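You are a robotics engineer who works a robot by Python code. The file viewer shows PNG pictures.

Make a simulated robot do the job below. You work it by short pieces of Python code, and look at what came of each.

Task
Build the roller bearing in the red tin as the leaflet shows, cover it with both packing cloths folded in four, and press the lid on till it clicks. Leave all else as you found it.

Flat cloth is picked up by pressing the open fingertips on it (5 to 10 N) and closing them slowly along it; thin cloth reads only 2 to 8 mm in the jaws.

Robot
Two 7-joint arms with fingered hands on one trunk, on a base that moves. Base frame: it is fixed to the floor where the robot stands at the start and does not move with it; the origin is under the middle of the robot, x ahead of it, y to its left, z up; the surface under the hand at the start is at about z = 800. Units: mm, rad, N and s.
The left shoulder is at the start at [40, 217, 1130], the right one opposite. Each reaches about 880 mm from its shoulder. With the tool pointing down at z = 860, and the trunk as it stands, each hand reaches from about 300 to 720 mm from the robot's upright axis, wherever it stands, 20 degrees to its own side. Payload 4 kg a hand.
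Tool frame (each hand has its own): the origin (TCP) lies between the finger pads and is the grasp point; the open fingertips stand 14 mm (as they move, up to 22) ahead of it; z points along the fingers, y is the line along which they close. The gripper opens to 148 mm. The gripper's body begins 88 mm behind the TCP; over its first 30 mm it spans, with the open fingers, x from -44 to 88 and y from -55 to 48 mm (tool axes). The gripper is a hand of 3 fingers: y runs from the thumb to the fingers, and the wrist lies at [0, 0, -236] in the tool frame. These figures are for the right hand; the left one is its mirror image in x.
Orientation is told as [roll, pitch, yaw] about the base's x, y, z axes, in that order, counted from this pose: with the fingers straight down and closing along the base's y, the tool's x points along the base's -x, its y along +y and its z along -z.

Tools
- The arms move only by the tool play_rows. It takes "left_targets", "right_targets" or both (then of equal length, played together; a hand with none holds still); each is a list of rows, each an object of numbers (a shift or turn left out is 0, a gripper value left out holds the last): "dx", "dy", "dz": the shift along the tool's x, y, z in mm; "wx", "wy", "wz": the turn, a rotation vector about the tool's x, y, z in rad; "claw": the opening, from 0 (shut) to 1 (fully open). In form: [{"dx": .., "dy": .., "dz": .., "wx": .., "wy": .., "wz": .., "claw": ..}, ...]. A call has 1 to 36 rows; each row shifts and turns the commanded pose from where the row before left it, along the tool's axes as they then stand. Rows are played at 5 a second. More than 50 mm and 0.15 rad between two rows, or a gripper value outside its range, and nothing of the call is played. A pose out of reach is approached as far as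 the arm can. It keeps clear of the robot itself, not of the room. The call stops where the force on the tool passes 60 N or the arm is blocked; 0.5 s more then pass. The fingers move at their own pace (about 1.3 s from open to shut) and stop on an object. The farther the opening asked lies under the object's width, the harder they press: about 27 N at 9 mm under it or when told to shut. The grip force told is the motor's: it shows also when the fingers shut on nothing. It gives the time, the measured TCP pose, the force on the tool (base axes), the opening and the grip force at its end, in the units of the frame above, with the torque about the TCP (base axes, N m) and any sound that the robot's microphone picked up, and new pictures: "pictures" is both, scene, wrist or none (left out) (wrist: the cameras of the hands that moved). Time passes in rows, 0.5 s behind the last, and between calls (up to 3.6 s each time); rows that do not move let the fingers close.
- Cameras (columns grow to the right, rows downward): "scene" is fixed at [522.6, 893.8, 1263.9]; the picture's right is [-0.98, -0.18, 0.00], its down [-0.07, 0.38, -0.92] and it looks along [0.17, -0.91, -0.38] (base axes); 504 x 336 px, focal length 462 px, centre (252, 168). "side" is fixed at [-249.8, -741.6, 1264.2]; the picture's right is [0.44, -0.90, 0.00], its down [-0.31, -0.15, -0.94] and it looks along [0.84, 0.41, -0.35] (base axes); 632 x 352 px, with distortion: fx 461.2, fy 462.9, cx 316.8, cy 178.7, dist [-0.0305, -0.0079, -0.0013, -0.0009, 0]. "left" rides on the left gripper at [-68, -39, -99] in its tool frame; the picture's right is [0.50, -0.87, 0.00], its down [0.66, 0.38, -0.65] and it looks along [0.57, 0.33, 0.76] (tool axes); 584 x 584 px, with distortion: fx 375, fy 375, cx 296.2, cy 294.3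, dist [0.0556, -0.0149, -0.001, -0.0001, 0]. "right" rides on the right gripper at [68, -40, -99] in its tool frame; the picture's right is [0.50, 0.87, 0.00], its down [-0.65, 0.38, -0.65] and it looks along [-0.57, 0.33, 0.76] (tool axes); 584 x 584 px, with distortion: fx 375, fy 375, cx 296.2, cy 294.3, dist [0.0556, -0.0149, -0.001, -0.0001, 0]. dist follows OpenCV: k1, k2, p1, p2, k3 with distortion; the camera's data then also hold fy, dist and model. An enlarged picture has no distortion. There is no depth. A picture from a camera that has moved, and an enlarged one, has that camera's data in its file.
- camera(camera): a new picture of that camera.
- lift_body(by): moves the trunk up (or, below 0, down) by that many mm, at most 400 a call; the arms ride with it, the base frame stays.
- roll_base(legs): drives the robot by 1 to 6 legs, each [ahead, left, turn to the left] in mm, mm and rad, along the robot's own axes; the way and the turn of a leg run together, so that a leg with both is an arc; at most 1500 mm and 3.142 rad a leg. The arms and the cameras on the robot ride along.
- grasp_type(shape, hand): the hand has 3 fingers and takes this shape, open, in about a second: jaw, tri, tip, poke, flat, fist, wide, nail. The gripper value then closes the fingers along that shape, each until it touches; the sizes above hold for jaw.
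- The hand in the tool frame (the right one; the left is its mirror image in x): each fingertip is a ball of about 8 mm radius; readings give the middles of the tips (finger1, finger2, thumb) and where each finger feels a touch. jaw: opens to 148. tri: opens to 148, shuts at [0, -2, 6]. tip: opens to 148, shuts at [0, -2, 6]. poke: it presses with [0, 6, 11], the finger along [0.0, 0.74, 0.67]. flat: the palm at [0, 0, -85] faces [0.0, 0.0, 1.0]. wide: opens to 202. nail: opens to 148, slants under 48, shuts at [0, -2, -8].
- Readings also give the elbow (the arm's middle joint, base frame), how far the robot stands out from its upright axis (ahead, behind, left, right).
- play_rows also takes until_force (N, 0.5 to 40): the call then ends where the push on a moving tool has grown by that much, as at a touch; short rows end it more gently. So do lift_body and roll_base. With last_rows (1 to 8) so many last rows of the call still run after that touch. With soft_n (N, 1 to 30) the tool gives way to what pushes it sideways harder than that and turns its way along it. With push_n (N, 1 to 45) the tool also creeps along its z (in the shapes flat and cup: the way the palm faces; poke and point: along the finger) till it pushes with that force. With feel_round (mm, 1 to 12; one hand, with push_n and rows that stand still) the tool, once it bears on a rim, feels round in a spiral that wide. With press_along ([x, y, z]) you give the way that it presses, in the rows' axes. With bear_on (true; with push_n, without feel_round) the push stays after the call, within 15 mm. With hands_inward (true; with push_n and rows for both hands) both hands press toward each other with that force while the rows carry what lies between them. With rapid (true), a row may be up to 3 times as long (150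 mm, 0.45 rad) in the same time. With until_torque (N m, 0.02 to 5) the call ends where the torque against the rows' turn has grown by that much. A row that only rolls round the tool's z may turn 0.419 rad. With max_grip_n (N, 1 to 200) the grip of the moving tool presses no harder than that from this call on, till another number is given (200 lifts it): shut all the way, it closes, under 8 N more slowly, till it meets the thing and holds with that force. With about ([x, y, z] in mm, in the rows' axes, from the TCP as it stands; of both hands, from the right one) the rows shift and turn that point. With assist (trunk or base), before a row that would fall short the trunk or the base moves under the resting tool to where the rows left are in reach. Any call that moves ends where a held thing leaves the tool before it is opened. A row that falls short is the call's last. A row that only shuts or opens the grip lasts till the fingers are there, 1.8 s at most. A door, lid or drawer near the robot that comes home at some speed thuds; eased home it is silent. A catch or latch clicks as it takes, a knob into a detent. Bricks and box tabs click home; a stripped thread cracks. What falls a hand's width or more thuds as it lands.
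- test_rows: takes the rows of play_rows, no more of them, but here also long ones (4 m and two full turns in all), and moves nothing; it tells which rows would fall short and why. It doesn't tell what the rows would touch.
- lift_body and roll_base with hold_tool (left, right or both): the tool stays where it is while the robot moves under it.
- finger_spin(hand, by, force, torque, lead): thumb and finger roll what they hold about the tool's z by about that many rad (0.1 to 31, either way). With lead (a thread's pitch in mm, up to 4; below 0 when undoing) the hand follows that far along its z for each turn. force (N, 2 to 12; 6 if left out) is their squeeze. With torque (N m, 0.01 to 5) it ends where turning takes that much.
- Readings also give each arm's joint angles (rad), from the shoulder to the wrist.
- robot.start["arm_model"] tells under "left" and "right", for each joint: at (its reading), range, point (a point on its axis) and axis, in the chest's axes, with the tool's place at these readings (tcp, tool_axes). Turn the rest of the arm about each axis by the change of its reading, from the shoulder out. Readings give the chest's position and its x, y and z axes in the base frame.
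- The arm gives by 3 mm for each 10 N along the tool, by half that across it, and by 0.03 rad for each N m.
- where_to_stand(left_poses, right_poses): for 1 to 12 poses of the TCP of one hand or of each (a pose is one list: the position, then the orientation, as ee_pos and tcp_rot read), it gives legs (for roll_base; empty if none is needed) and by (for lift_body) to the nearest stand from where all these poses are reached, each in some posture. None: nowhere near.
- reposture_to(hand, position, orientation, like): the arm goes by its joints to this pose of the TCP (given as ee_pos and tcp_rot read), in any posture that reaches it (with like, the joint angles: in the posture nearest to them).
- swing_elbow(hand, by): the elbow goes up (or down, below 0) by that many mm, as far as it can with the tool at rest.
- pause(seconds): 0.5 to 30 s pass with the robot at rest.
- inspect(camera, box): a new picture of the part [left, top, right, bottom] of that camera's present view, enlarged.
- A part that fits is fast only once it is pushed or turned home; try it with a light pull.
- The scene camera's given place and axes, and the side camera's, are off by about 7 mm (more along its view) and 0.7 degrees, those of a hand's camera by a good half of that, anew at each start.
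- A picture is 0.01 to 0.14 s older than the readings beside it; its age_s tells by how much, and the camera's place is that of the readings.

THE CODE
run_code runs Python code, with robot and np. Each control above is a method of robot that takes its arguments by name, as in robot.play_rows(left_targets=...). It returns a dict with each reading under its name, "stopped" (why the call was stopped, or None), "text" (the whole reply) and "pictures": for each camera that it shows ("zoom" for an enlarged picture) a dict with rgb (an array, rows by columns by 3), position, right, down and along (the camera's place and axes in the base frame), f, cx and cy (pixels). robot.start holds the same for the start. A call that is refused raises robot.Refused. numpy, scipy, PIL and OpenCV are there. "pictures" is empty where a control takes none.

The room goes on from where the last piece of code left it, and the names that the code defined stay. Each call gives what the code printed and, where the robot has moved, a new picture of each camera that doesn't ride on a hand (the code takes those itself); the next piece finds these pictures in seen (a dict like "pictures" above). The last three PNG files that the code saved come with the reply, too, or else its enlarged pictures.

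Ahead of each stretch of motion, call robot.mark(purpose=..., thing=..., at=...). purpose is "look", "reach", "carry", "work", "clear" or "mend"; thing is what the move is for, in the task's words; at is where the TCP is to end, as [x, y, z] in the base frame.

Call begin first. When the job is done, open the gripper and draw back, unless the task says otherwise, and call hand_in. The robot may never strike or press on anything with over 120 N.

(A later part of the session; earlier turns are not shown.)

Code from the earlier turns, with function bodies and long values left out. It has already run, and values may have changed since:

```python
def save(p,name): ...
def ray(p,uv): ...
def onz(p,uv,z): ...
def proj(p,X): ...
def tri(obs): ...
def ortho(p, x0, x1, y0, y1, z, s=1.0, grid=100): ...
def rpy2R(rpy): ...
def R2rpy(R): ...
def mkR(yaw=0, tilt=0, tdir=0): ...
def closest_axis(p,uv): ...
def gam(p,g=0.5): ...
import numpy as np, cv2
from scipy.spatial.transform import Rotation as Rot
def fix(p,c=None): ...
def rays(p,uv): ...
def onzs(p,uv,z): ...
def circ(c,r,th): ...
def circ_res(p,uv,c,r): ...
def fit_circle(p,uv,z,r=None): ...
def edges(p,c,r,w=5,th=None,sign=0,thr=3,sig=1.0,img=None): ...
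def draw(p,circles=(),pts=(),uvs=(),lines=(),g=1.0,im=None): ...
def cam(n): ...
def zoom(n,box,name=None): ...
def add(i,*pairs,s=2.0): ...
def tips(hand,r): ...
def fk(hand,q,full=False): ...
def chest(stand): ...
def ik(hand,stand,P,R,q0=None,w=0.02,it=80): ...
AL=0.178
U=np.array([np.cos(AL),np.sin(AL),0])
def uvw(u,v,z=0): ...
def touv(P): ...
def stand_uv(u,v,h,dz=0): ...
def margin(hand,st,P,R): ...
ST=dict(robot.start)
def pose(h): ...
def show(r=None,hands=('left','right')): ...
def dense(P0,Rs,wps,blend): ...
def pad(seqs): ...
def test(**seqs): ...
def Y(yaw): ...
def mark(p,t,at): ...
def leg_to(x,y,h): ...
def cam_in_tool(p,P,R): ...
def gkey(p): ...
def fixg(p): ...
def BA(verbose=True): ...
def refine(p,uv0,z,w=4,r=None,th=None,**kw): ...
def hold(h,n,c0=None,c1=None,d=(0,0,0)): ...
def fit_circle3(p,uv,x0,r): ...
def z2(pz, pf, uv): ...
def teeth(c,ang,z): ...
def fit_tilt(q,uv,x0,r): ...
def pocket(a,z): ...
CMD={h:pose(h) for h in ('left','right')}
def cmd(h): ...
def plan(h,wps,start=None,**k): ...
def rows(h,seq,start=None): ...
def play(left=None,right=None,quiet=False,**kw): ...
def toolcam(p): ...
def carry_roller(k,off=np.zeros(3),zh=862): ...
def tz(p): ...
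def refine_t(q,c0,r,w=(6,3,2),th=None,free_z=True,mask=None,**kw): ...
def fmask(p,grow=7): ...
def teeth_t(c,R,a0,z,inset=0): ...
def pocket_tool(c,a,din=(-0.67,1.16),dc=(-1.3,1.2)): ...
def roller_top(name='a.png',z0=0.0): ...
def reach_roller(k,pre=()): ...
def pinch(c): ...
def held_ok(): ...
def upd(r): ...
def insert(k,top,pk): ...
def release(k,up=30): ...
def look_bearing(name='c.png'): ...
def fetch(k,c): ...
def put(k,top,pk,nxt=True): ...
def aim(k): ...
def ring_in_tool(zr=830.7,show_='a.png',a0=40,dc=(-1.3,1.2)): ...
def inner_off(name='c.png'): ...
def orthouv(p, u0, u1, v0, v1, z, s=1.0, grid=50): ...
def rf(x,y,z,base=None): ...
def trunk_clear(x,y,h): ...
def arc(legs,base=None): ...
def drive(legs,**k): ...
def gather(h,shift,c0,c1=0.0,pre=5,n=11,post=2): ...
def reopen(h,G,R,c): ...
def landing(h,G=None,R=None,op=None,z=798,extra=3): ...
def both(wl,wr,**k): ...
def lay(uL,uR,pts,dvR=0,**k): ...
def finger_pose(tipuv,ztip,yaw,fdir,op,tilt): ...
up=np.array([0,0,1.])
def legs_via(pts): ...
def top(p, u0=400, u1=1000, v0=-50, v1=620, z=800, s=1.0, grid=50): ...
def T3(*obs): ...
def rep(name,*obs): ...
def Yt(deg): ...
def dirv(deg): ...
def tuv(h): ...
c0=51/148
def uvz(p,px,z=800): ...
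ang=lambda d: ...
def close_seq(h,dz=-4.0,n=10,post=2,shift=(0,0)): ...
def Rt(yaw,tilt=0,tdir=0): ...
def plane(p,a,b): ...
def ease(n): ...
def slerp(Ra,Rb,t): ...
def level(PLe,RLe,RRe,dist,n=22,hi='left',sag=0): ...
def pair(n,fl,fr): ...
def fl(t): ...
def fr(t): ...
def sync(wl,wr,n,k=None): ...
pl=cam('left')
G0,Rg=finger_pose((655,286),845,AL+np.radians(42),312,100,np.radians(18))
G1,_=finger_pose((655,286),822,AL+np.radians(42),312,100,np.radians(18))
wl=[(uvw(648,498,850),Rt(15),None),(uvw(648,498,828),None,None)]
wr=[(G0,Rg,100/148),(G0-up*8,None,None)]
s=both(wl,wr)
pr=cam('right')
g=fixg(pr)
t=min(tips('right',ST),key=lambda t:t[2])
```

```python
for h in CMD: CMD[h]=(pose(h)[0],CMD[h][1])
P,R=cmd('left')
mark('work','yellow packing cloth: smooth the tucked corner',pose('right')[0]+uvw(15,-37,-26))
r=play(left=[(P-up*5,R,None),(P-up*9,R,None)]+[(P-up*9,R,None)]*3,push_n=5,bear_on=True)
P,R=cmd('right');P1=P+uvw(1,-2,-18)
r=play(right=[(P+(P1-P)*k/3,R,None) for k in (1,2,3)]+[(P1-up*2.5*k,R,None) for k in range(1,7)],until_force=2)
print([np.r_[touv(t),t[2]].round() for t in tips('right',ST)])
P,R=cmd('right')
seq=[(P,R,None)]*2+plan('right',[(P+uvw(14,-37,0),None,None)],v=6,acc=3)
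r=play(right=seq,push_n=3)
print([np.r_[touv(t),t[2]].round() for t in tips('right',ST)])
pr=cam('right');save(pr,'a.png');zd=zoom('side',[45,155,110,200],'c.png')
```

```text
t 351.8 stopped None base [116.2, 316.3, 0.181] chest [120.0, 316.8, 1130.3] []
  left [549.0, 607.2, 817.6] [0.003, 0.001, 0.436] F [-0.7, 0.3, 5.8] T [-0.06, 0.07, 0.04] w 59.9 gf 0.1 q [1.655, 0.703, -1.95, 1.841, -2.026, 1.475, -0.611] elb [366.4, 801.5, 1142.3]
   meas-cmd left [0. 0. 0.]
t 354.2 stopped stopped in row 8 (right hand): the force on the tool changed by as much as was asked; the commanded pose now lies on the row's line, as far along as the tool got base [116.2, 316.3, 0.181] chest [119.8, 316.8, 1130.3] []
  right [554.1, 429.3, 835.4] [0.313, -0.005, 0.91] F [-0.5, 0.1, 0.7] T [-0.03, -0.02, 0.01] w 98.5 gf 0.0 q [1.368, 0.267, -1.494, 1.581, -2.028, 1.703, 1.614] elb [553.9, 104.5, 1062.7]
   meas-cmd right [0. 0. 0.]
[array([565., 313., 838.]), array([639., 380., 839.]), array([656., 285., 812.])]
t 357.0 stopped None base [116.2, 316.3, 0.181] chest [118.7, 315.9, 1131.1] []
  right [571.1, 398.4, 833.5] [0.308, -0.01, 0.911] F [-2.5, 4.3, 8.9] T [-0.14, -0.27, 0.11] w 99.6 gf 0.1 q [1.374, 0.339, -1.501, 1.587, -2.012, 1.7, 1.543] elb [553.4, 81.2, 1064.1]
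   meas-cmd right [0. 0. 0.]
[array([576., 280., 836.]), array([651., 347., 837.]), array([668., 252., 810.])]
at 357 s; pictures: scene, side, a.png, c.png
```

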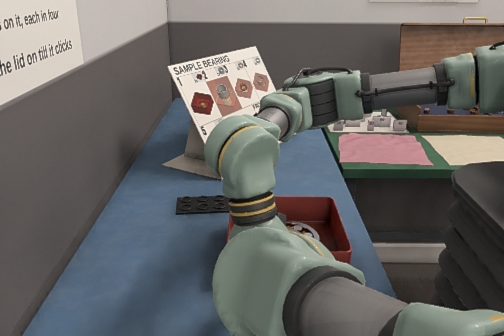

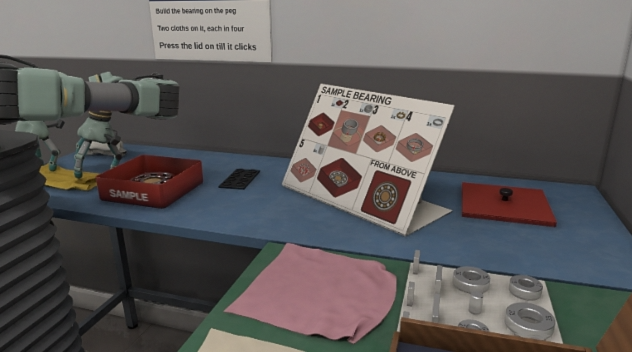

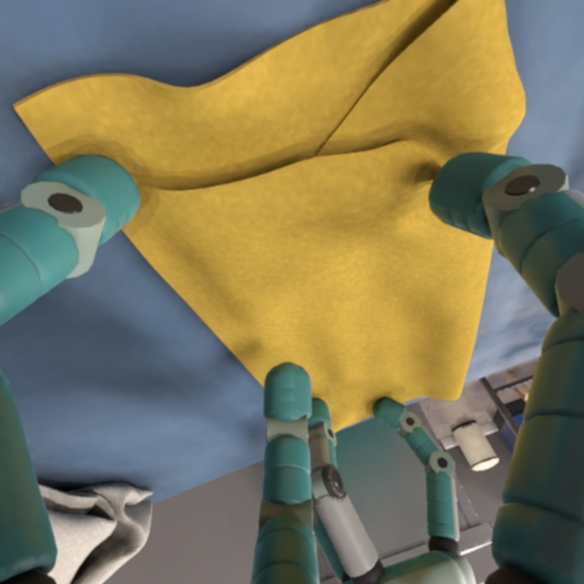

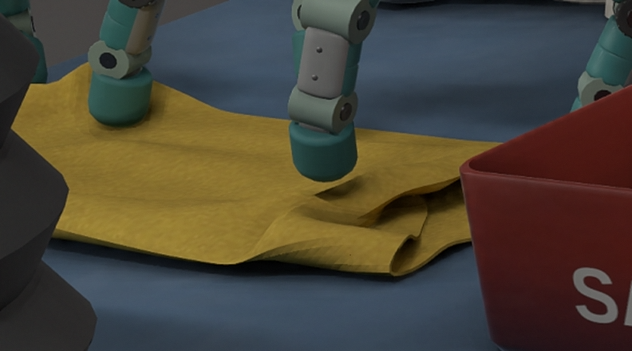

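```python
save(top(pr,480,740,180,560,803,0.6,20),'b.png')
P,R=cmd('right')
mark('clear','yellow packing cloth',P+up*45)
r=play(right=plan('right',[(P+uvw(-3,8,45),None,None)],v=20,acc=8))
pr=cam('right');save(pr,'a.png');pl=cam('left')
save(np.hstack([top(pr,480,740,180,560,803,0.6,20),top(pl,480,740,180,560,803,0.6,20)]),'c.png')
```

```text
t 358.6 stopped None base [116.2, 316.3, 0.181] chest [120.6, 317.8, 1131.2] []
  right [568.6, 403.0, 874.5] [0.313, -0.003, 0.901] F [-0.1, -0.2, -0.1] T [0.01, 0.02, 0.0] w 101.6 gf 0.1 q [1.443, 0.33, -1.475, 1.606, -1.972, 1.761, 1.566] elb [556.4, 85.2, 1089.8]
   meas-cmd right [ 1.9 -2.7 -4. ]
at 359 s; pictures: scene, side, b.png, a.png, c.png
```

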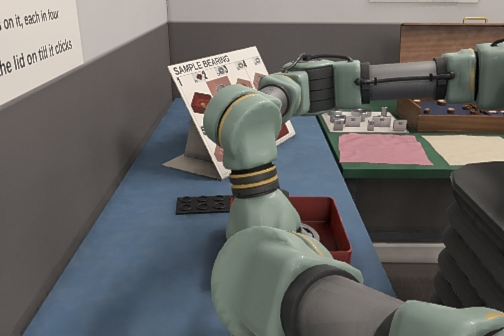

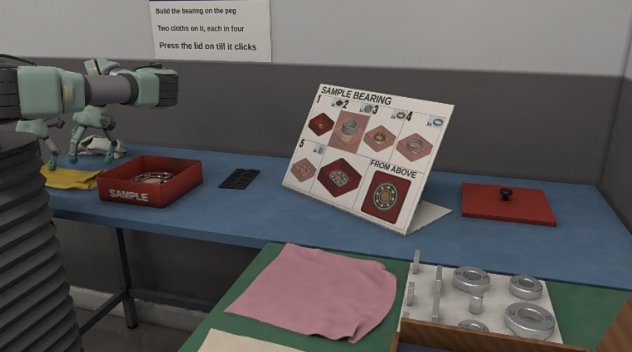

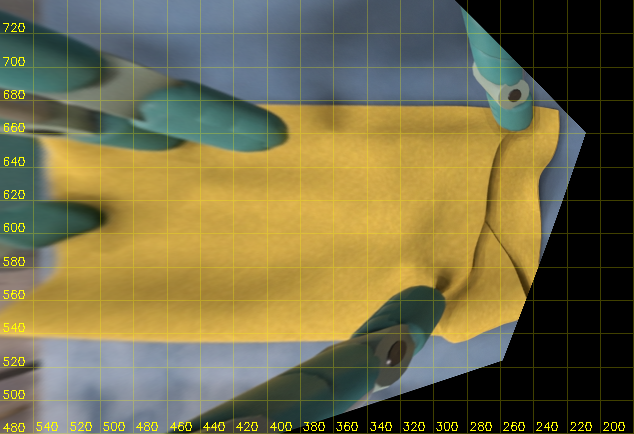

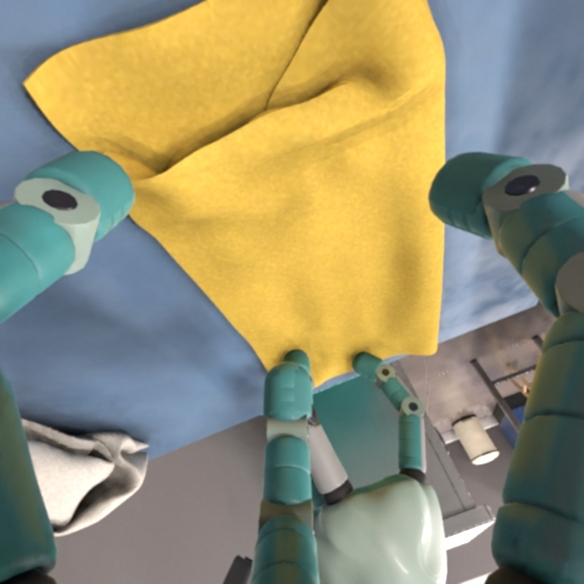

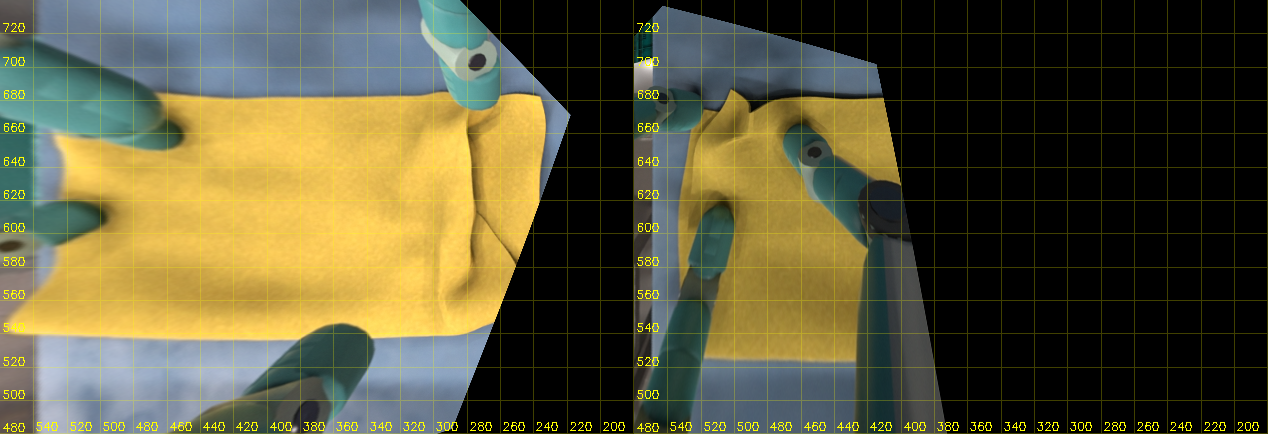

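```python
for h in CMD: CMD[h]=(pose(h)[0],CMD[h][1])
for tl,tr in [(0,0),(10,0),(20,0),(28,0)]:
    wl=[(uvw(670,470,880),None,None),(uvw(661,385,860),Rt(-30,tl,180),None)]
    wr=[(uvw(560,300,880),None,None),(uvw(555,385,860),Rt(30,tr,0),None)]
    s=sync(wl,wr,12)
    for h in s: s[h]=[(a,b,c0) for a,b,c in s[h]]
    print(tl,tr);test(**s)
zr=zoom('right',[0,40,300,340],'a.png')
```

```text
0 0
12 rows: every row is in reach
left fingertips at the last pose, as now bent (base frame): [[620.0, 504.0, 852.0], [557.0, 527.0, 852.0], [570.0, 463.0, 852.0]]
right fingertips at the last pose, as now bent (base frame): [[421.0, 469.0, 856.0], [498.0, 533.0, 855.0], [516.0, 434.0, 855.0]]
10 0
12 rows: every row is in reach
left fingertips at the last pose, as now bent (base frame): [[618.0, 504.0, 845.0], [557.0, 526.0, 855.0], [569.0, 463.0, 855.0]]
right fingertips at the last pose, as now bent (base frame): [[421.0, 469.0, 856.0], [498.0, 533.0, 855.0], [516.0, 434.0, 855.0]]
20 0
12 rows: every row is in reach
left fingertips at the last pose, as now bent (base frame): [[615.0, 503.0, 839.0], [557.0, 526.0, 859.0], [569.0, 462.0, 859.0]]
right fingertips at the last pose, as now bent (base frame): [[421.0, 469.0, 856.0], [498.0, 533.0, 855.0], [516.0, 434.0, 855.0]]
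28 0
12 rows: every row is in reach
left fingertips at the last pose, as now bent (base frame): [[612.0, 503.0, 835.0], [557.0, 526.0, 862.0], [569.0, 463.0, 861.0]]
right fingertips at the last pose, as now bent (base frame): [[421.0, 469.0, 856.0], [498.0, 533.0, 855.0], [516.0, 434.0, 855.0]]
at 359 s; pictures: scene, side, a.png
```

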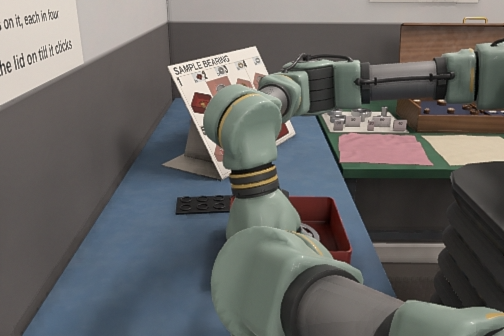

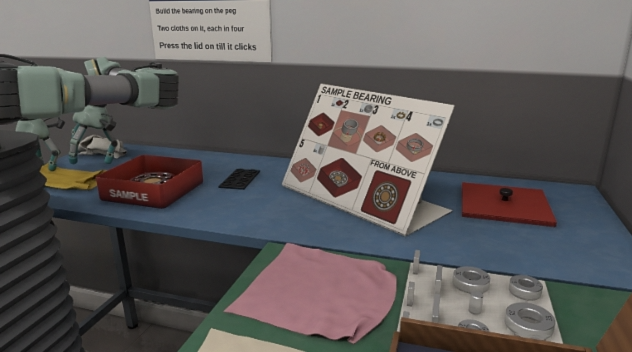

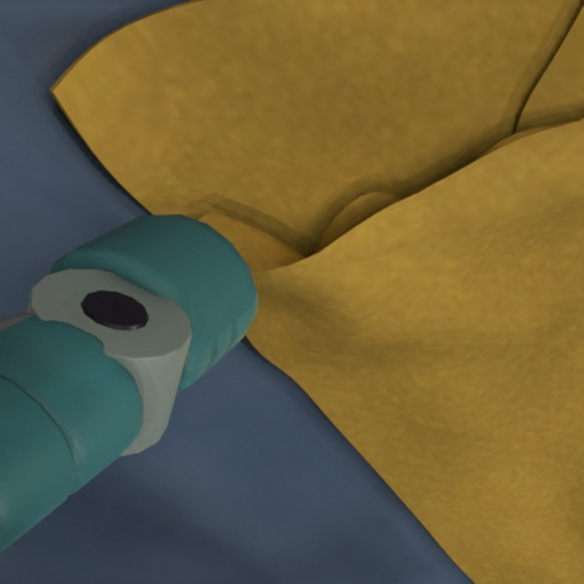

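```python
for sp in (20,60,85):
    wl=[(uvw(670,470,880),None,None),(uvw(608+sp/2,385,860),Rt(-30),None)]
    wr=[(uvw(560,300,880),None,None),(uvw(608-sp/2,385,860),Rt(30),None)]
    s=sync(wl,wr,12);print(sp);test(**s)
zd=zoom('side',[0,40,220,200],'a.png')
ps=cam('scene');g=fixg(ps)
P,R=pose('right');
im=draw(g,pts=[P-R[:,2]*d for d in (0,88,120,160,200,236)]);save(im,'b.png')
print(np.linalg.norm(g['position']-(P-R[:,2]*236)))
```

```text
20
12 rows: left hand would fall short: row 10, 11 (row 10: the arm would meet the other arm; short by 16.0 mm and 0.052 rad; another posture of the arm reaches the last pose; with assist the robot looks for a place from which the rows are in reach)
right hand would fall short: row 10, 11 (row 10: the arm would meet the other arm; short by 10.0 mm and 0.017 rad; another posture of the arm reaches the last pose; with assist the robot looks for a place from which the rows are in reach)
left fingertips at the last pose, as now bent (base frame): [[577.0, 497.0, 852.0], [515.0, 519.0, 852.0], [527.0, 455.0, 852.0]]
right fingertips at the last pose, as now bent (base frame): [[463.0, 477.0, 855.0], [540.0, 541.0, 854.0], [558.0, 441.0, 854.0]]
60
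12 rows: every row is in reach
left fingertips at the last pose, as now bent (base frame): [[597.0, 500.0, 852.0], [535.0, 522.0, 852.0], [547.0, 458.0, 852.0]]
right fingertips at the last pose, as now bent (base frame): [[444.0, 473.0, 856.0], [520.0, 537.0, 855.0], [538.0, 438.0, 855.0]]
85
12 rows: left hand would fall short: row 11 (row 11: the arm would meet the other arm; short by 14.0 mm and 0.052 rad; another posture of the arm reaches the last pose; with assist the robot looks for a place from which the rows are in reach)
right hand would fall short: row 11 (row 11: the arm would meet the other arm; short by 9.0 mm and 0.017 rad; another posture of the arm reaches the last pose; with assist the robot looks for a place from which the rows are in reach)
left fingertips at the last pose, as now bent (base frame): [[609.0, 502.0, 852.0], [547.0, 524.0, 852.0], [559.0, 461.0, 852.0]]
right fingertips at the last pose, as now bent (base frame): [[431.0, 471.0, 855.0], [508.0, 535.0, 855.0], [526.0, 436.0, 854.0]]
570.9669304809528
at 359 s; pictures: scene, side, a.png, b.png
```

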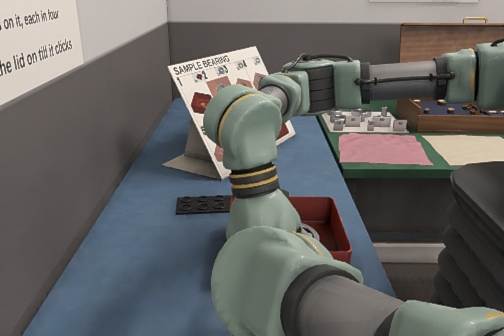

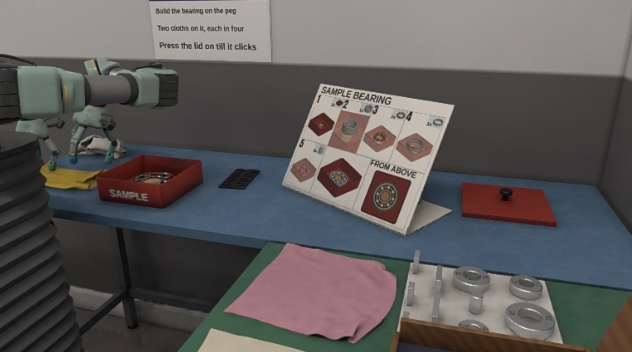

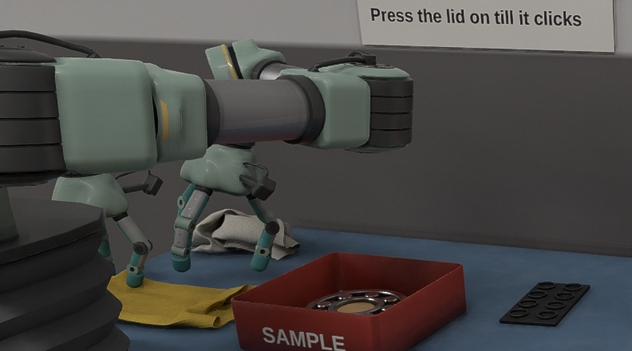

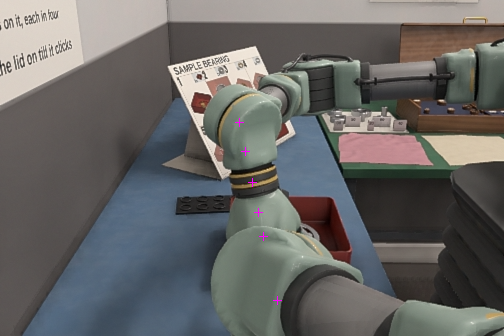

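```python
for h in CMD: CMD[h]=(pose(h)[0],CMD[h][1])
P,R=cmd('left')
wl=[(P+up*35,None,None),(uvw(654,410,858),Rt(-22),c0),(uvw(654,386,840),Rt(-30),c0)]
PR,_=cmd('right')
wr=[(PR+uvw(-25,-18,12),None,None),(uvw(545,255,900),Rt(32,3,130),0.4),(uvw(540,250,900),Rt(30),c0)]
s=sync(wl,wr,12);print([round(np.linalg.norm((a[0]-b[0])[:2])) for a,b in zip(s['left'],s['right'])])
test(**s)
mark('reach','middle line of the yellow packing cloth',uvw(654,386,817))
r=play(**s)
pr=cam('right');save(pr,'a.png');pl=cam('left')
save(draw(fixg(pl),pts=landing('left',z=803,extra=0)),'b.png')
save(np.hstack([top(pr,480,740,180,560,803,0.6,20),top(pl,480,740,180,560,803,0.6,20)]),'c.png')
```

```text
[207, 214, 221, 227, 225, 216, 206, 196, 189, 184, 180, 177]
12 rows: every row is in reach
left fingertips at the last pose, as now bent (base frame): [[613.0, 504.0, 832.0], [551.0, 526.0, 832.0], [563.0, 462.0, 832.0]]
right fingertips at the last pose, as now bent (base frame): [[430.0, 334.0, 895.0], [507.0, 398.0, 894.0], [525.0, 298.0, 894.0]]
t 362.4 stopped None base [116.2, 316.3, 0.181] chest [121.1, 317.7, 1131.2] []
  left [575.6, 497.5, 838.8] [0.005, 0.003, -0.342] F [0.0, 0.8, 0.7] T [0.04, 0.04, -0.01] w 50.0 gf 0.0 q [1.707, 0.417, -1.95, 1.763, -1.934, 1.466, -1.208] elb [429.5, 717.9, 1169.5]
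  right [488.1, 342.7, 901.1] [0.008, 0.008, 0.695] F [1.1, 0.0, 0.2] T [-0.02, 0.01, 0.0] w 51.1 gf 0.0 q [1.562, 0.363, -1.532, 2.131, -2.192, 1.953, 2.189] elb [556.8, 68.9, 1129.7]
   meas-cmd left [ 0.3  1.8 -1.2]
   meas-cmd right [0.9 1.  1.1]
at 362 s; pictures: scene, side, a.png, b.png, c.png
```

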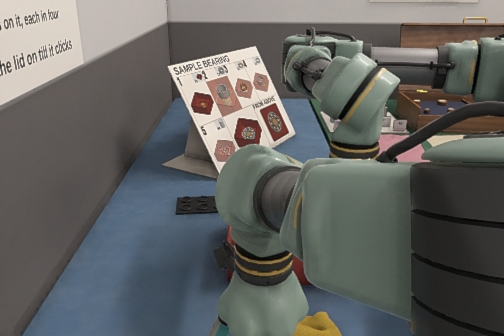

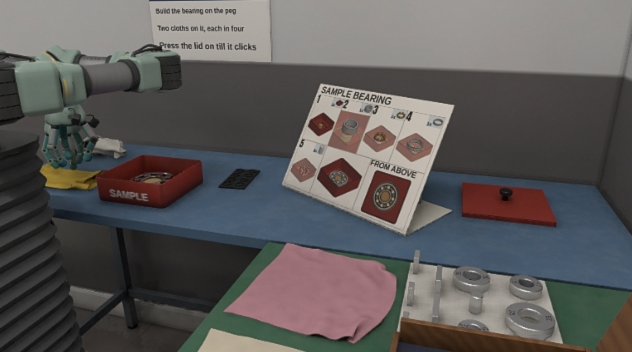

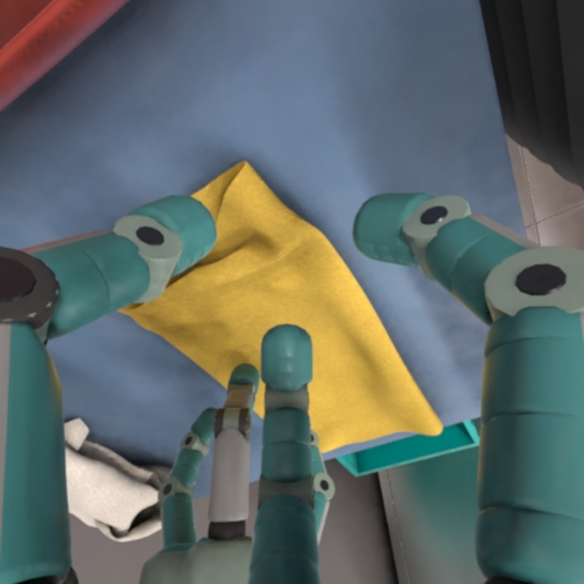

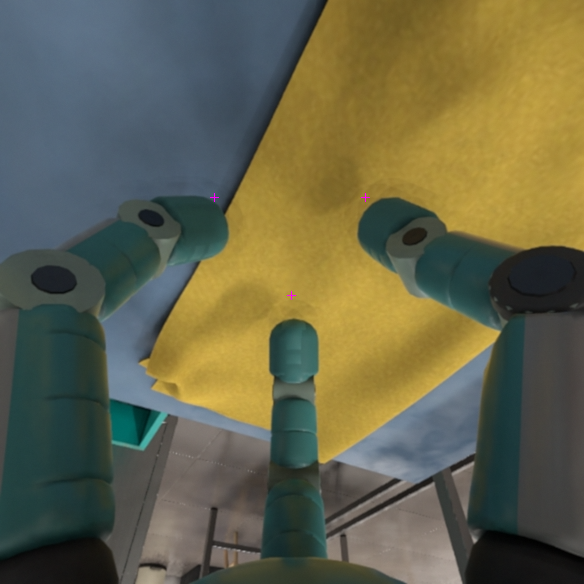

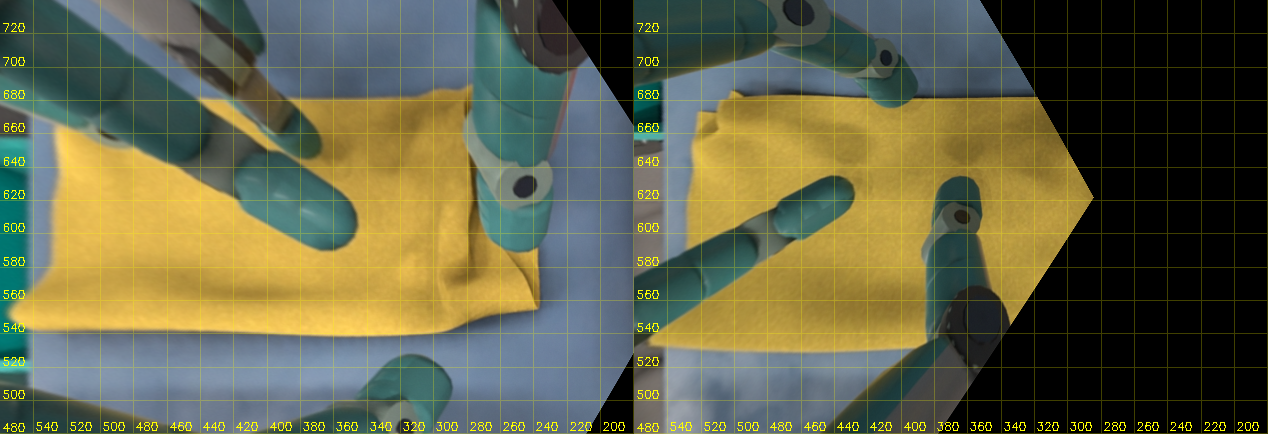

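```python
def settle(h,guv,z=821,N=9,n=5):
    CMD[h]=(pose(h)[0],CMD[h][1]);P1=uvw(guv[0],guv[1],z)
    seq=plan(h,[(P1,None,None)],v=12,acc=8)
    r=play(**{h:seq},quiet=True)
    P,R=cmd(h);r=play(**{h:[(P,R,None)]*n},push_n=N);print(tuv(h));return r
mark('work','pinch the middle line of the yellow packing cloth',uvw(653,383,815))
settle('left',(653,383),z=823)
r=play(left=close_seq('left',dz=-4),push_n=8,max_grip_n=18)
print(tuv('left'),ST['left_fingertips'])
pr=cam('right');save(pr,'a.png');pl=cam('left');save(pl,'b.png')
save(top(pr,480,740,180,560,803,0.6,20),'c.png')
```

```text
t 365.1 stopped None base [116.1, 316.3, 0.181] chest [119.1, 316.3, 1131.7] []
  left [574.7, 490.9, 816.3] [0.006, 0.006, -0.343] F [-1.7, 0.4, 11.3] T [0.05, 0.22, -0.02] w 51.0 gf 0.0 q [1.662, 0.4, -1.962, 1.74, -1.96, 1.438, -1.189] elb [433.6, 713.8, 1152.7]
   meas-cmd left [0. 0. 0.]
[652.5 381.4 816.3]
t 369.5 stopped None base [116.2, 316.3, 0.181] chest [119.6, 316.1, 1131.6] []
  left [574.2, 490.5, 812.6] [0.001, -0.003, -0.345] F [-0.5, -0.6, 8.7] T [-0.07, 0.05, 0.03] w 18.3 gf 17.8 q [1.656, 0.405, -1.962, 1.744, -1.967, 1.426, -1.182] elb [435.6, 715.3, 1150.2]
   meas-cmd left [0. 0. 0.]
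[652.  381.1 812.6] [[-8.6, 4.0, 3.1], [8.9, 3.5, 2.0], [-0.1, -11.3, 3.5]]
at 370 s; pictures: scene, side, a.png, b.png, c.png
```

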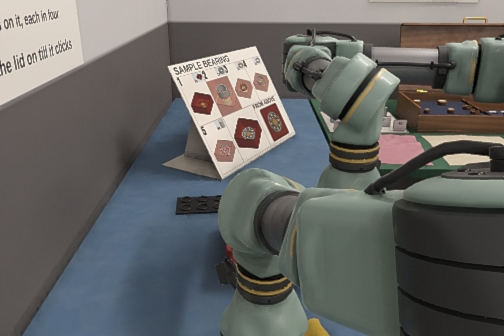

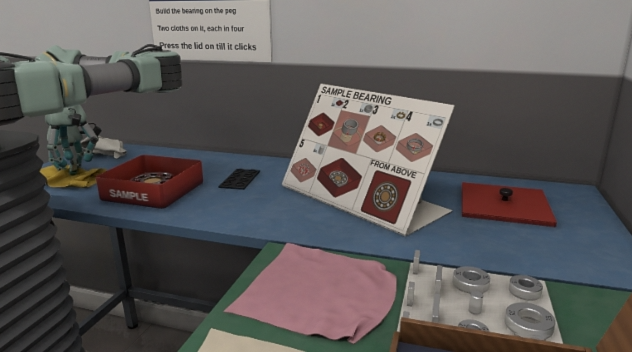

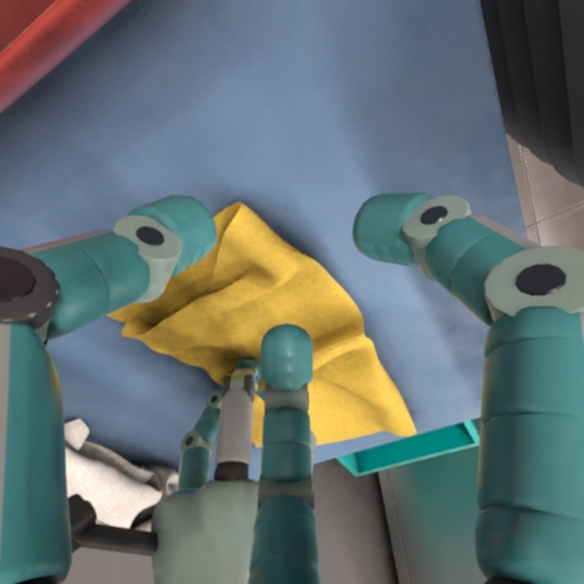

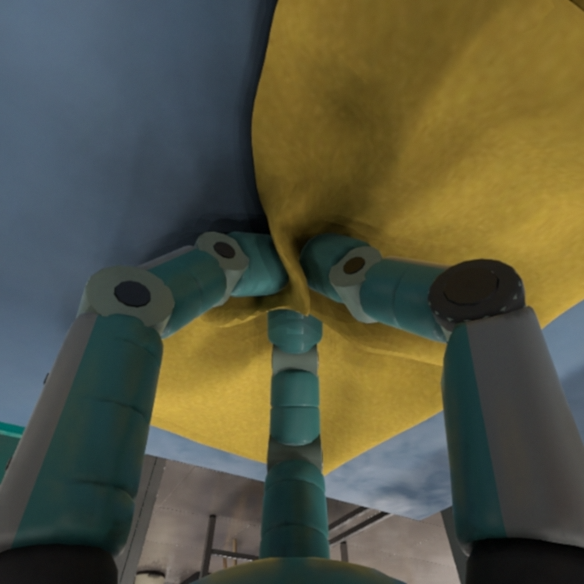

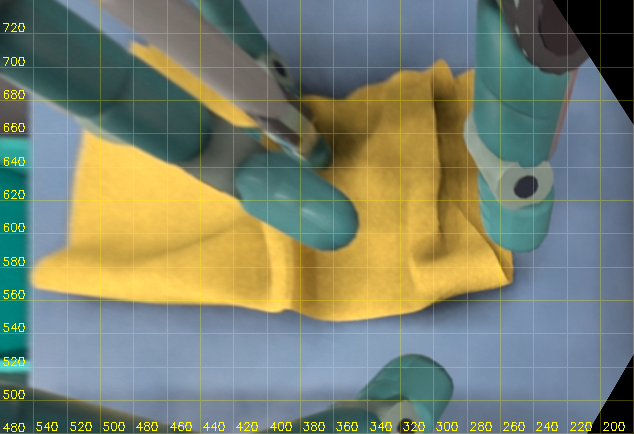

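```python
for h in CMD: CMD[h]=(pose(h)[0],CMD[h][1])
P,R=cmd('left')
wl=[(P+up*8,Rt(-30,10,180),None),(P+up*9,Rt(-30,26,180),None),(P+up*9,None,None)]
wr=[(uvw(548,290,890),None,None),(uvw(560,365,865),None,None),(uvw(563,383,848),None,None)]
s=sync(wl,wr,11)
test(**s)
mark('reach','middle line of the yellow packing cloth',uvw(563,383,816))
r=play(**s)
pr=cam('right');save(draw(fixg(pr),pts=landing('right',z=803,extra=0)),'a.png');pl=cam('left');save(pl,'b.png')
zd=zoom('side',[0,40,220,200],'c.png')
```

```text
11 rows: every row is in reach
left fingertips at the last pose, as now bent (base frame): [[581.0, 493.0, 812.0], [567.0, 499.0, 819.0], [570.0, 482.0, 818.0]]
right fingertips at the last pose, as now bent (base frame): [[452.0, 472.0, 842.0], [497.0, 509.0, 842.0], [506.0, 452.0, 842.0]]
t 372.2 stopped None base [116.2, 316.3, 0.181] chest [120.9, 317.6, 1130.2] []
  left [574.4, 494.5, 818.3] [-0.244, 0.393, -0.394] F [0.2, -0.5, 0.1] T [0.02, 0.01, 0.01] w 17.2 gf 18.3 q [1.604, 0.246, -2.002, 1.204, -1.583, 1.792, -1.826] elb [458.5, 661.3, 1131.0]
  right [486.4, 478.5, 847.7] [0.008, 0.008, 0.695] F [-0.3, 1.6, 0.3] T [0.03, -0.01, -0.01] w 51.3 gf 0.0 q [1.473, 0.002, -1.606, 1.723, -2.267, 1.878, 2.183] elb [546.2, 204.6, 1095.2]
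   meas-cmd left [ 0.2  4.  -3.3]
   meas-cmd right [ 0.1  1.9 -0.3]
at 372 s; pictures: scene, side, a.png, b.png, c.png
```

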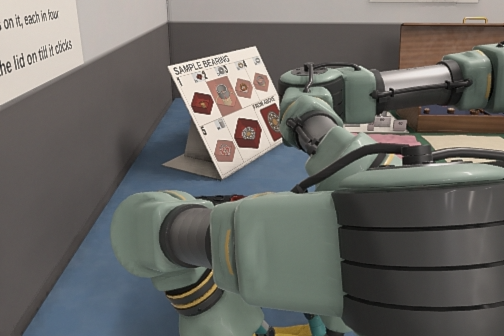

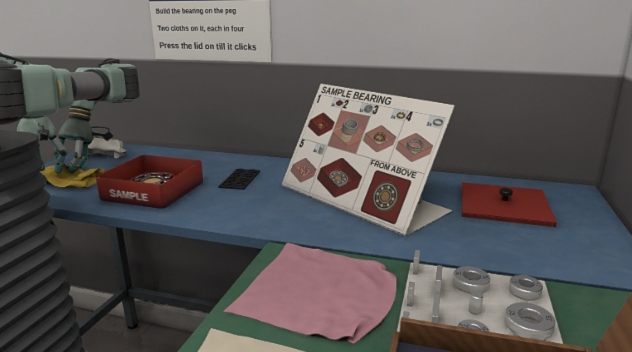

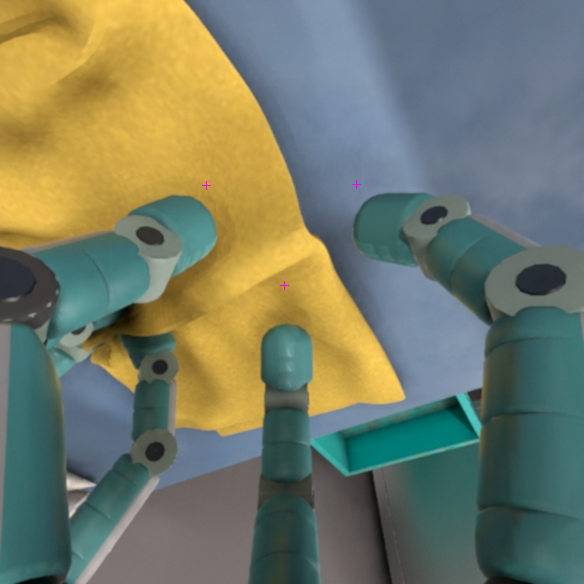

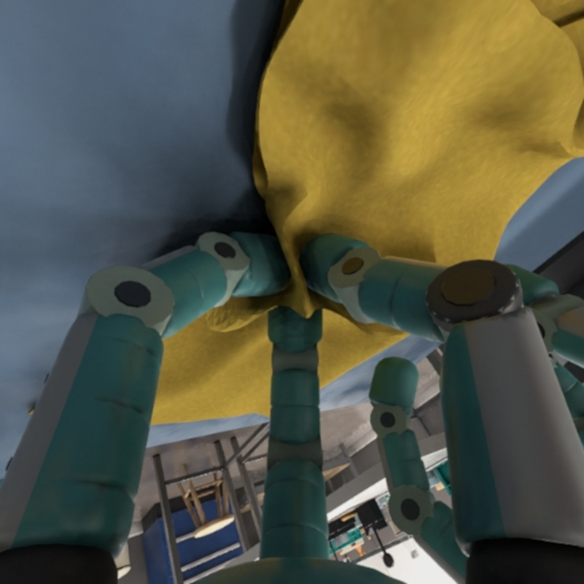

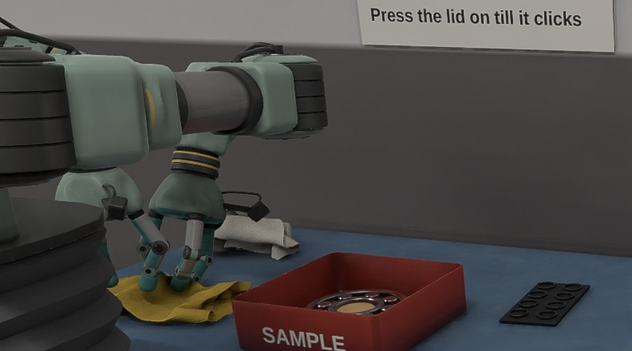

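```python
mark('work','pinch the middle line of the yellow packing cloth',uvw(567,385,815))
settle('right',(567,385),z=823)
r=play(right=close_seq('right',dz=-4),push_n=8,max_grip_n=18)
print(tuv('right'),ST['right_fingertips'])
pr=cam('right');save(pr,'a.png');pl=cam('left');save(pl,'b.png')
```

```text
t 374.7 stopped None base [116.2, 316.3, 0.181] chest [119.7, 317.1, 1131.3] []
  right [488.0, 479.5, 815.3] [0.006, -0.001, 0.695] F [1.1, -0.5, 11.5] T [0.0, -0.2, -0.05] w 51.5 gf 0.1 q [1.417, -0.002, -1.646, 1.695, -2.311, 1.831, 2.189] elb [542.3, 206.3, 1073.6]
   meas-cmd right [0. 0. 0.]
[565.2 385.5 815.3]
t 379.3 stopped None base [116.2, 316.3, 0.181] chest [120.0, 316.9, 1131.3] []
  right [488.8, 478.8, 812.5] [0.006, 0.006, 0.693] F [2.2, -1.1, 8.3] T [-0.07, -0.07, -0.04] w 18.3 gf 17.5 q [1.414, -0.002, -1.648, 1.689, -2.309, 1.829, 2.185] elb [542.8, 203.9, 1072.3]
   meas-cmd right [0. 0. 0.]
[565.9 384.7 812.5] [[8.2, 5.3, 1.6], [-7.3, 4.5, 2.2], [-0.5, -11.5, 3.2]]
at 379 s; pictures: scene, side, a.png, b.png
```

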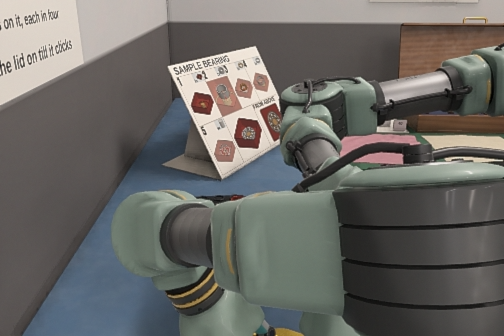

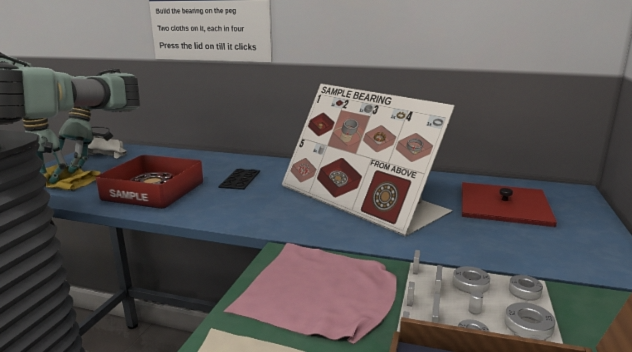

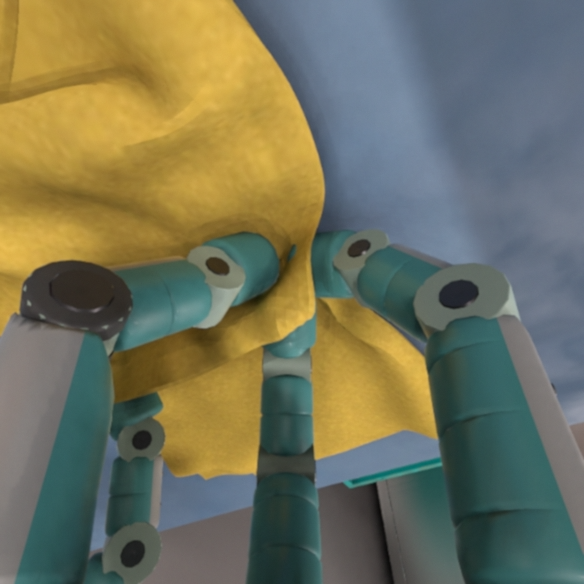

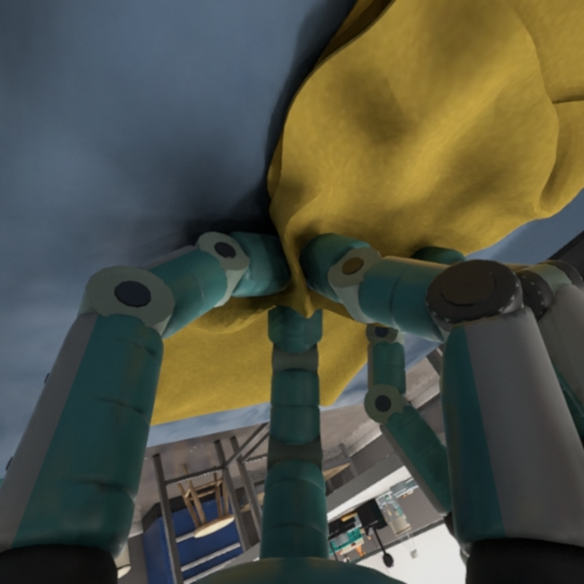

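```python
for h in CMD: CMD[h]=(pose(h)[0],CMD[h][1])
def duo(c,z,ang,sp=88,tl=16,tr=12,yl=-30,yr=30):
    """left at +sp/2 along table angle ang, right at -sp/2; both lean outward"""
    d=dirv(ang)*sp/2
    return (uvw(c[0]+d[0],c[1]+d[1],z),Rt(yl+ang,tl,ang+180),None),(uvw(c[0]-d[0],c[1]-d[1],z),Rt(yr+ang,tr,ang),None)
w=[duo((609,385),860,0,87,23,4),duo((605,380),940,0,88,18,10),duo((590,350),1015,8,88)]
s=sync([a for a,b in w],[b for a,b in w],12)
test(**s)
mark('carry','yellow packing cloth, folded in four, into the tin',uvw(670,20,850))
r=play(**s)
pr=cam('right');save(pr,'a.png');pl=cam('left');save(pl,'b.png');zd=zoom('side',[10,80,150,200],'c.png')
```

```text
12 rows: every row is in reach
left fingertips at the last pose, as now bent (base frame): [[569.0, 463.0, 1010.0], [553.0, 466.0, 1015.0], [559.0, 450.0, 1014.0]]
right fingertips at the last pose, as now bent (base frame): [[468.0, 432.0, 1008.0], [479.0, 444.0, 1011.0], [485.0, 428.0, 1010.0]]
t 382.3 stopped None base [116.2, 316.3, 0.181] chest [120.2, 317.2, 1131.3] []
  left [560.8, 460.3, 1014.0] [-0.141, 0.245, -0.221] F [-2.7, -1.0, -0.2] T [0.0, 0.05, 0.02] w 17.3 gf 17.8 q [1.97, 0.318, -1.852, 1.484, -1.532, 1.902, -1.494] elb [425.5, 679.2, 1260.3]
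  right [477.5, 435.4, 1012.4] [-0.101, -0.177, 0.85] F [2.6, 0.3, -1.0] T [-0.03, 0.02, 0.0] w 17.7 gf 17.7 q [1.819, 0.105, -1.433, 2.011, -2.161, 2.028, 2.15] elb [543.0, 167.4, 1224.7]
   meas-cmd left [ 0.3 -2.4 -1. ]
   meas-cmd right [ 0.6  0.2 -2.6]
at 383 s; pictures: scene, side, a.png, b.png, c.png
```

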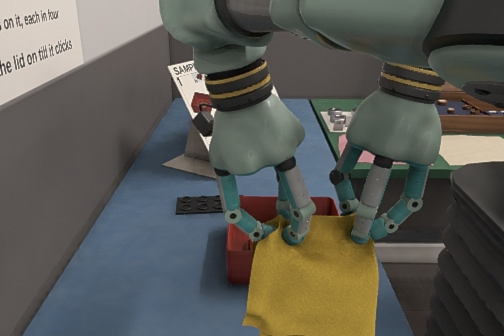

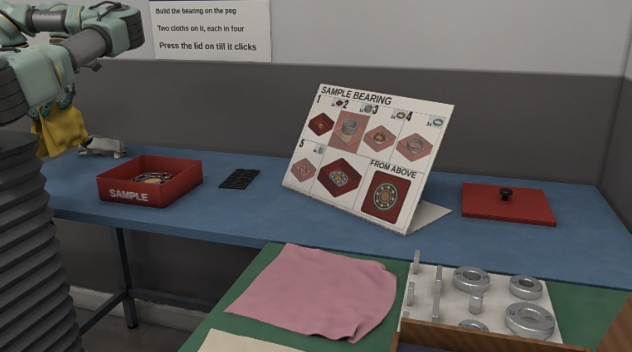

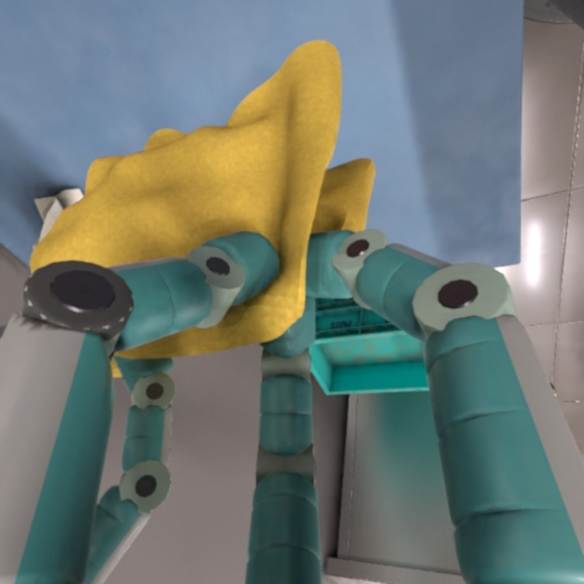

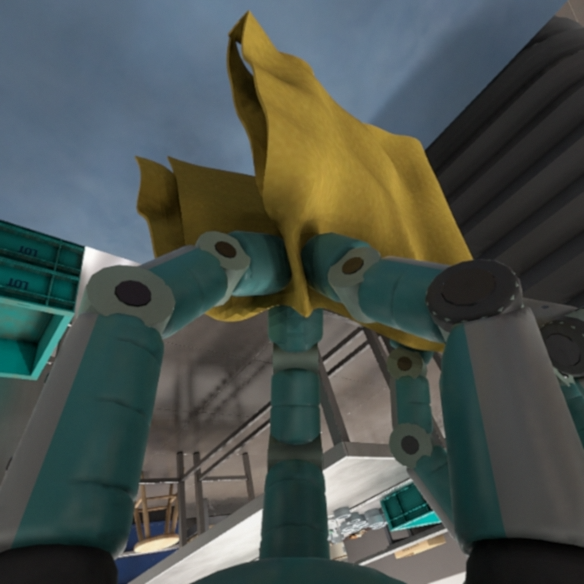

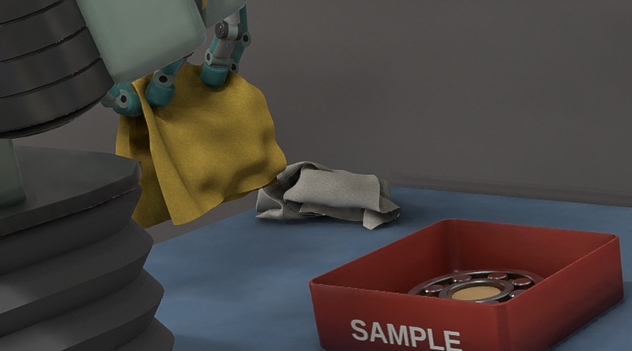

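```python
ps=cam('scene')
c=(pose('left')[0]+pose('right')[0])/2;e=(pose('left')[0]-pose('right')[0]);e/=np.linalg.norm(e);nrm=np.cross(up,e)
def loc(X): d=X-c;return np.round([d@e,d@nrm,d[2]])
print(loc(rep('R near',(pr,(318,41)),(zd,(178,224)),(pl,(415,140)))))
print(loc(rep('R far',(pl,(247,12)),(zd,(286,168)))))
print(loc(rep('L far',(pl,(136,156)),(ps,(244,324)))))
print(loc(rep('L near',(pr,(370,160)),(zd,(150,226)))))
print(loc(rep('top near',(pr,(300,325)),(zd,(140,85)))))
```

```text
R near uv [533.  305.5] z 896.0 res [[7.8, 4.7], [11.5, 1.7], [0.5, 9.4]]
[ -64.  -37. -117.]
R far uv [662.7 308.6] z 916.4 res [[0.3, 2.1], [0.7, 0.1]]
[ 66. -48. -97.]
L far uv [673.4 386.8] z 913.6 res [[3.9, 1.7], [-1.6, 0.3]]
[  85.   28. -100.]
L near uv [532.4 360.2] z 891.6 res [[-9.9, -6.2], [-8.2, -0.4]]
[ -58.   18. -122.]
top near uv [543.1 344.9] z 1022.0 res [[-11.0, -8.2], [-5.5, -1.1]]
[-47.   1.   9.]
at 383 s; pictures: none, as the robot has not moved
```

```python
for h in CMD: CMD[h]=(pose(h)[0],CMD[h][1])
def duo2(c,z,ang,pitch=0,**k):
    a,b=duo(c,z,ang,**k);ax=np.cross(-up,-uvw(*dirv(ang-90),0));Rp=Rot.from_rotvec(ax/np.linalg.norm(ax)*np.radians(pitch)).as_matrix()
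    return (a[0],Rp@a[1],None),(b[0],Rp@b[1],None)
w=[duo2((520,215),1015,50,sp=85),duo2((452,75),1000,86,sp=85),duo2((450,56),950,90,sp=85)]
s1=sync([a for a,b in w],[b for a,b in w],20)
test(**s1)
print([(np.r_[touv((a[0]+b[0])/2),b[0][2]].round().tolist(),round(np.linalg.norm(a[0]-b[0]))) for a,b in zip(s1['left'],s1['right'])])
print(duo2((657,56),858,90,15)[0][1][:,2],U)
```

```text
20 rows: right hand would fall short: row 12, 13, 14, 15, 17, 18, 19 (row 12: joint 4 at its end (1 is at the shoulder); short by 29.0 mm and 0.105 rad; another posture of the arm reaches the last pose; with assist the robot looks for a place from which the rows are in reach)
left fingertips at the last pose, as now bent (base frame): [[426.0, 185.0, 945.0], [420.0, 170.0, 950.0], [437.0, 173.0, 949.0]]
right fingertips at the last pose, as now bent (base frame): [[442.0, 84.0, 946.0], [432.0, 96.0, 949.0], [449.0, 100.0, 948.0]]
[([587.0, 343.0, 1013.0], 86), ([582.0, 334.0, 1013.0], 86), ([576.0, 322.0, 1014.0], 85), ([569.0, 309.0, 1014.0], 84), ([560.0, 294.0, 1015.0], 84), ([552.0, 277.0, 1015.0], 84), ([542.0, 258.0, 1015.0], 84), ([532.0, 238.0, 1015.0], 84), ([522.0, 218.0, 1015.0], 85), ([510.0, 196.0, 1015.0], 85), ([497.0, 171.0, 1014.0], 84), ([484.0, 146.0, 1012.0], 84), ([472.0, 122.0, 1010.0], 84), ([462.0, 102.0, 1007.0], 84), ([455.0, 86.0, 1003.0], 85), ([452.0, 75.0, 1000.0], 85), ([450.0, 67.0, 990.0], 85), ([450.0, 62.0, 974.0], 85), ([450.0, 58.0, 960.0], 85), ([450.0, 56.0, 950.0], 85)]
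[-0.196 -0.315 -0.929] [0.984 0.177 0.   ]
at 383 s; pictures: scene, side
```

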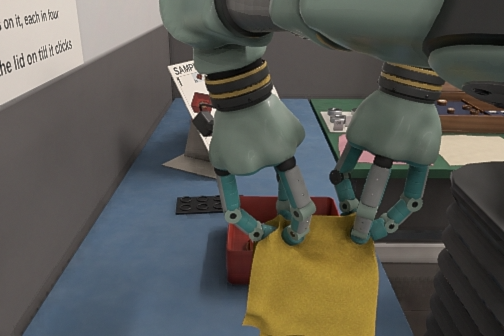

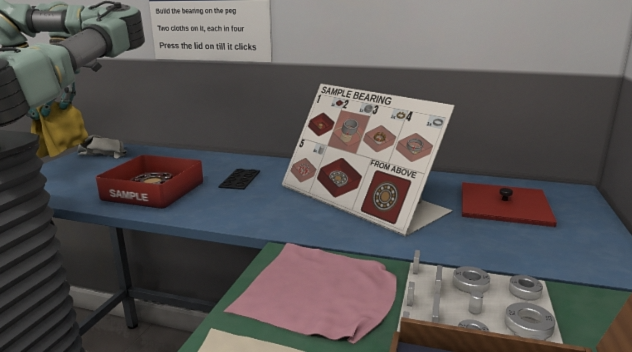

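```python
w=[duo2((535,215),1015,50,10,sp=85,tl=18),duo2((472,78),1000,86,17,sp=85,tl=20),duo2((466,56),952,90,17,sp=85,tl=20)]
s1=sync([a for a,b in w],[b for a,b in w],19)
test(**s1)
CM=dict(CMD)
for h in CMD: CMD[h]=s1[h][-1][:2]
w=[duo2((530,56),935,90,17,sp=85,tl=20),duo2((600,56),895,90,16,sp=85,tl=20),duo2((655,56),872,90,15,sp=85,tl=20)]
s2=sync([a for a,b in w],[b for a,b in w],15)
CMD.update(CM)
s={h:s1[h]+s2[h] for h in s1}
test(**s)
```

```text
19 rows: every row is in reach
left fingertips at the last pose, as now bent (base frame): [[440.0, 187.0, 947.0], [436.0, 173.0, 955.0], [452.0, 175.0, 949.0]]
right fingertips at the last pose, as now bent (base frame): [[457.0, 87.0, 948.0], [448.0, 99.0, 953.0], [464.0, 103.0, 947.0]]
34 rows: every row is in reach
left fingertips at the last pose, as now bent (base frame): [[626.0, 220.0, 867.0], [622.0, 207.0, 874.0], [638.0, 209.0, 869.0]]
right fingertips at the last pose, as now bent (base frame): [[643.0, 121.0, 867.0], [634.0, 133.0, 872.0], [649.0, 137.0, 867.0]]
at 383 s; pictures: scene, side
```

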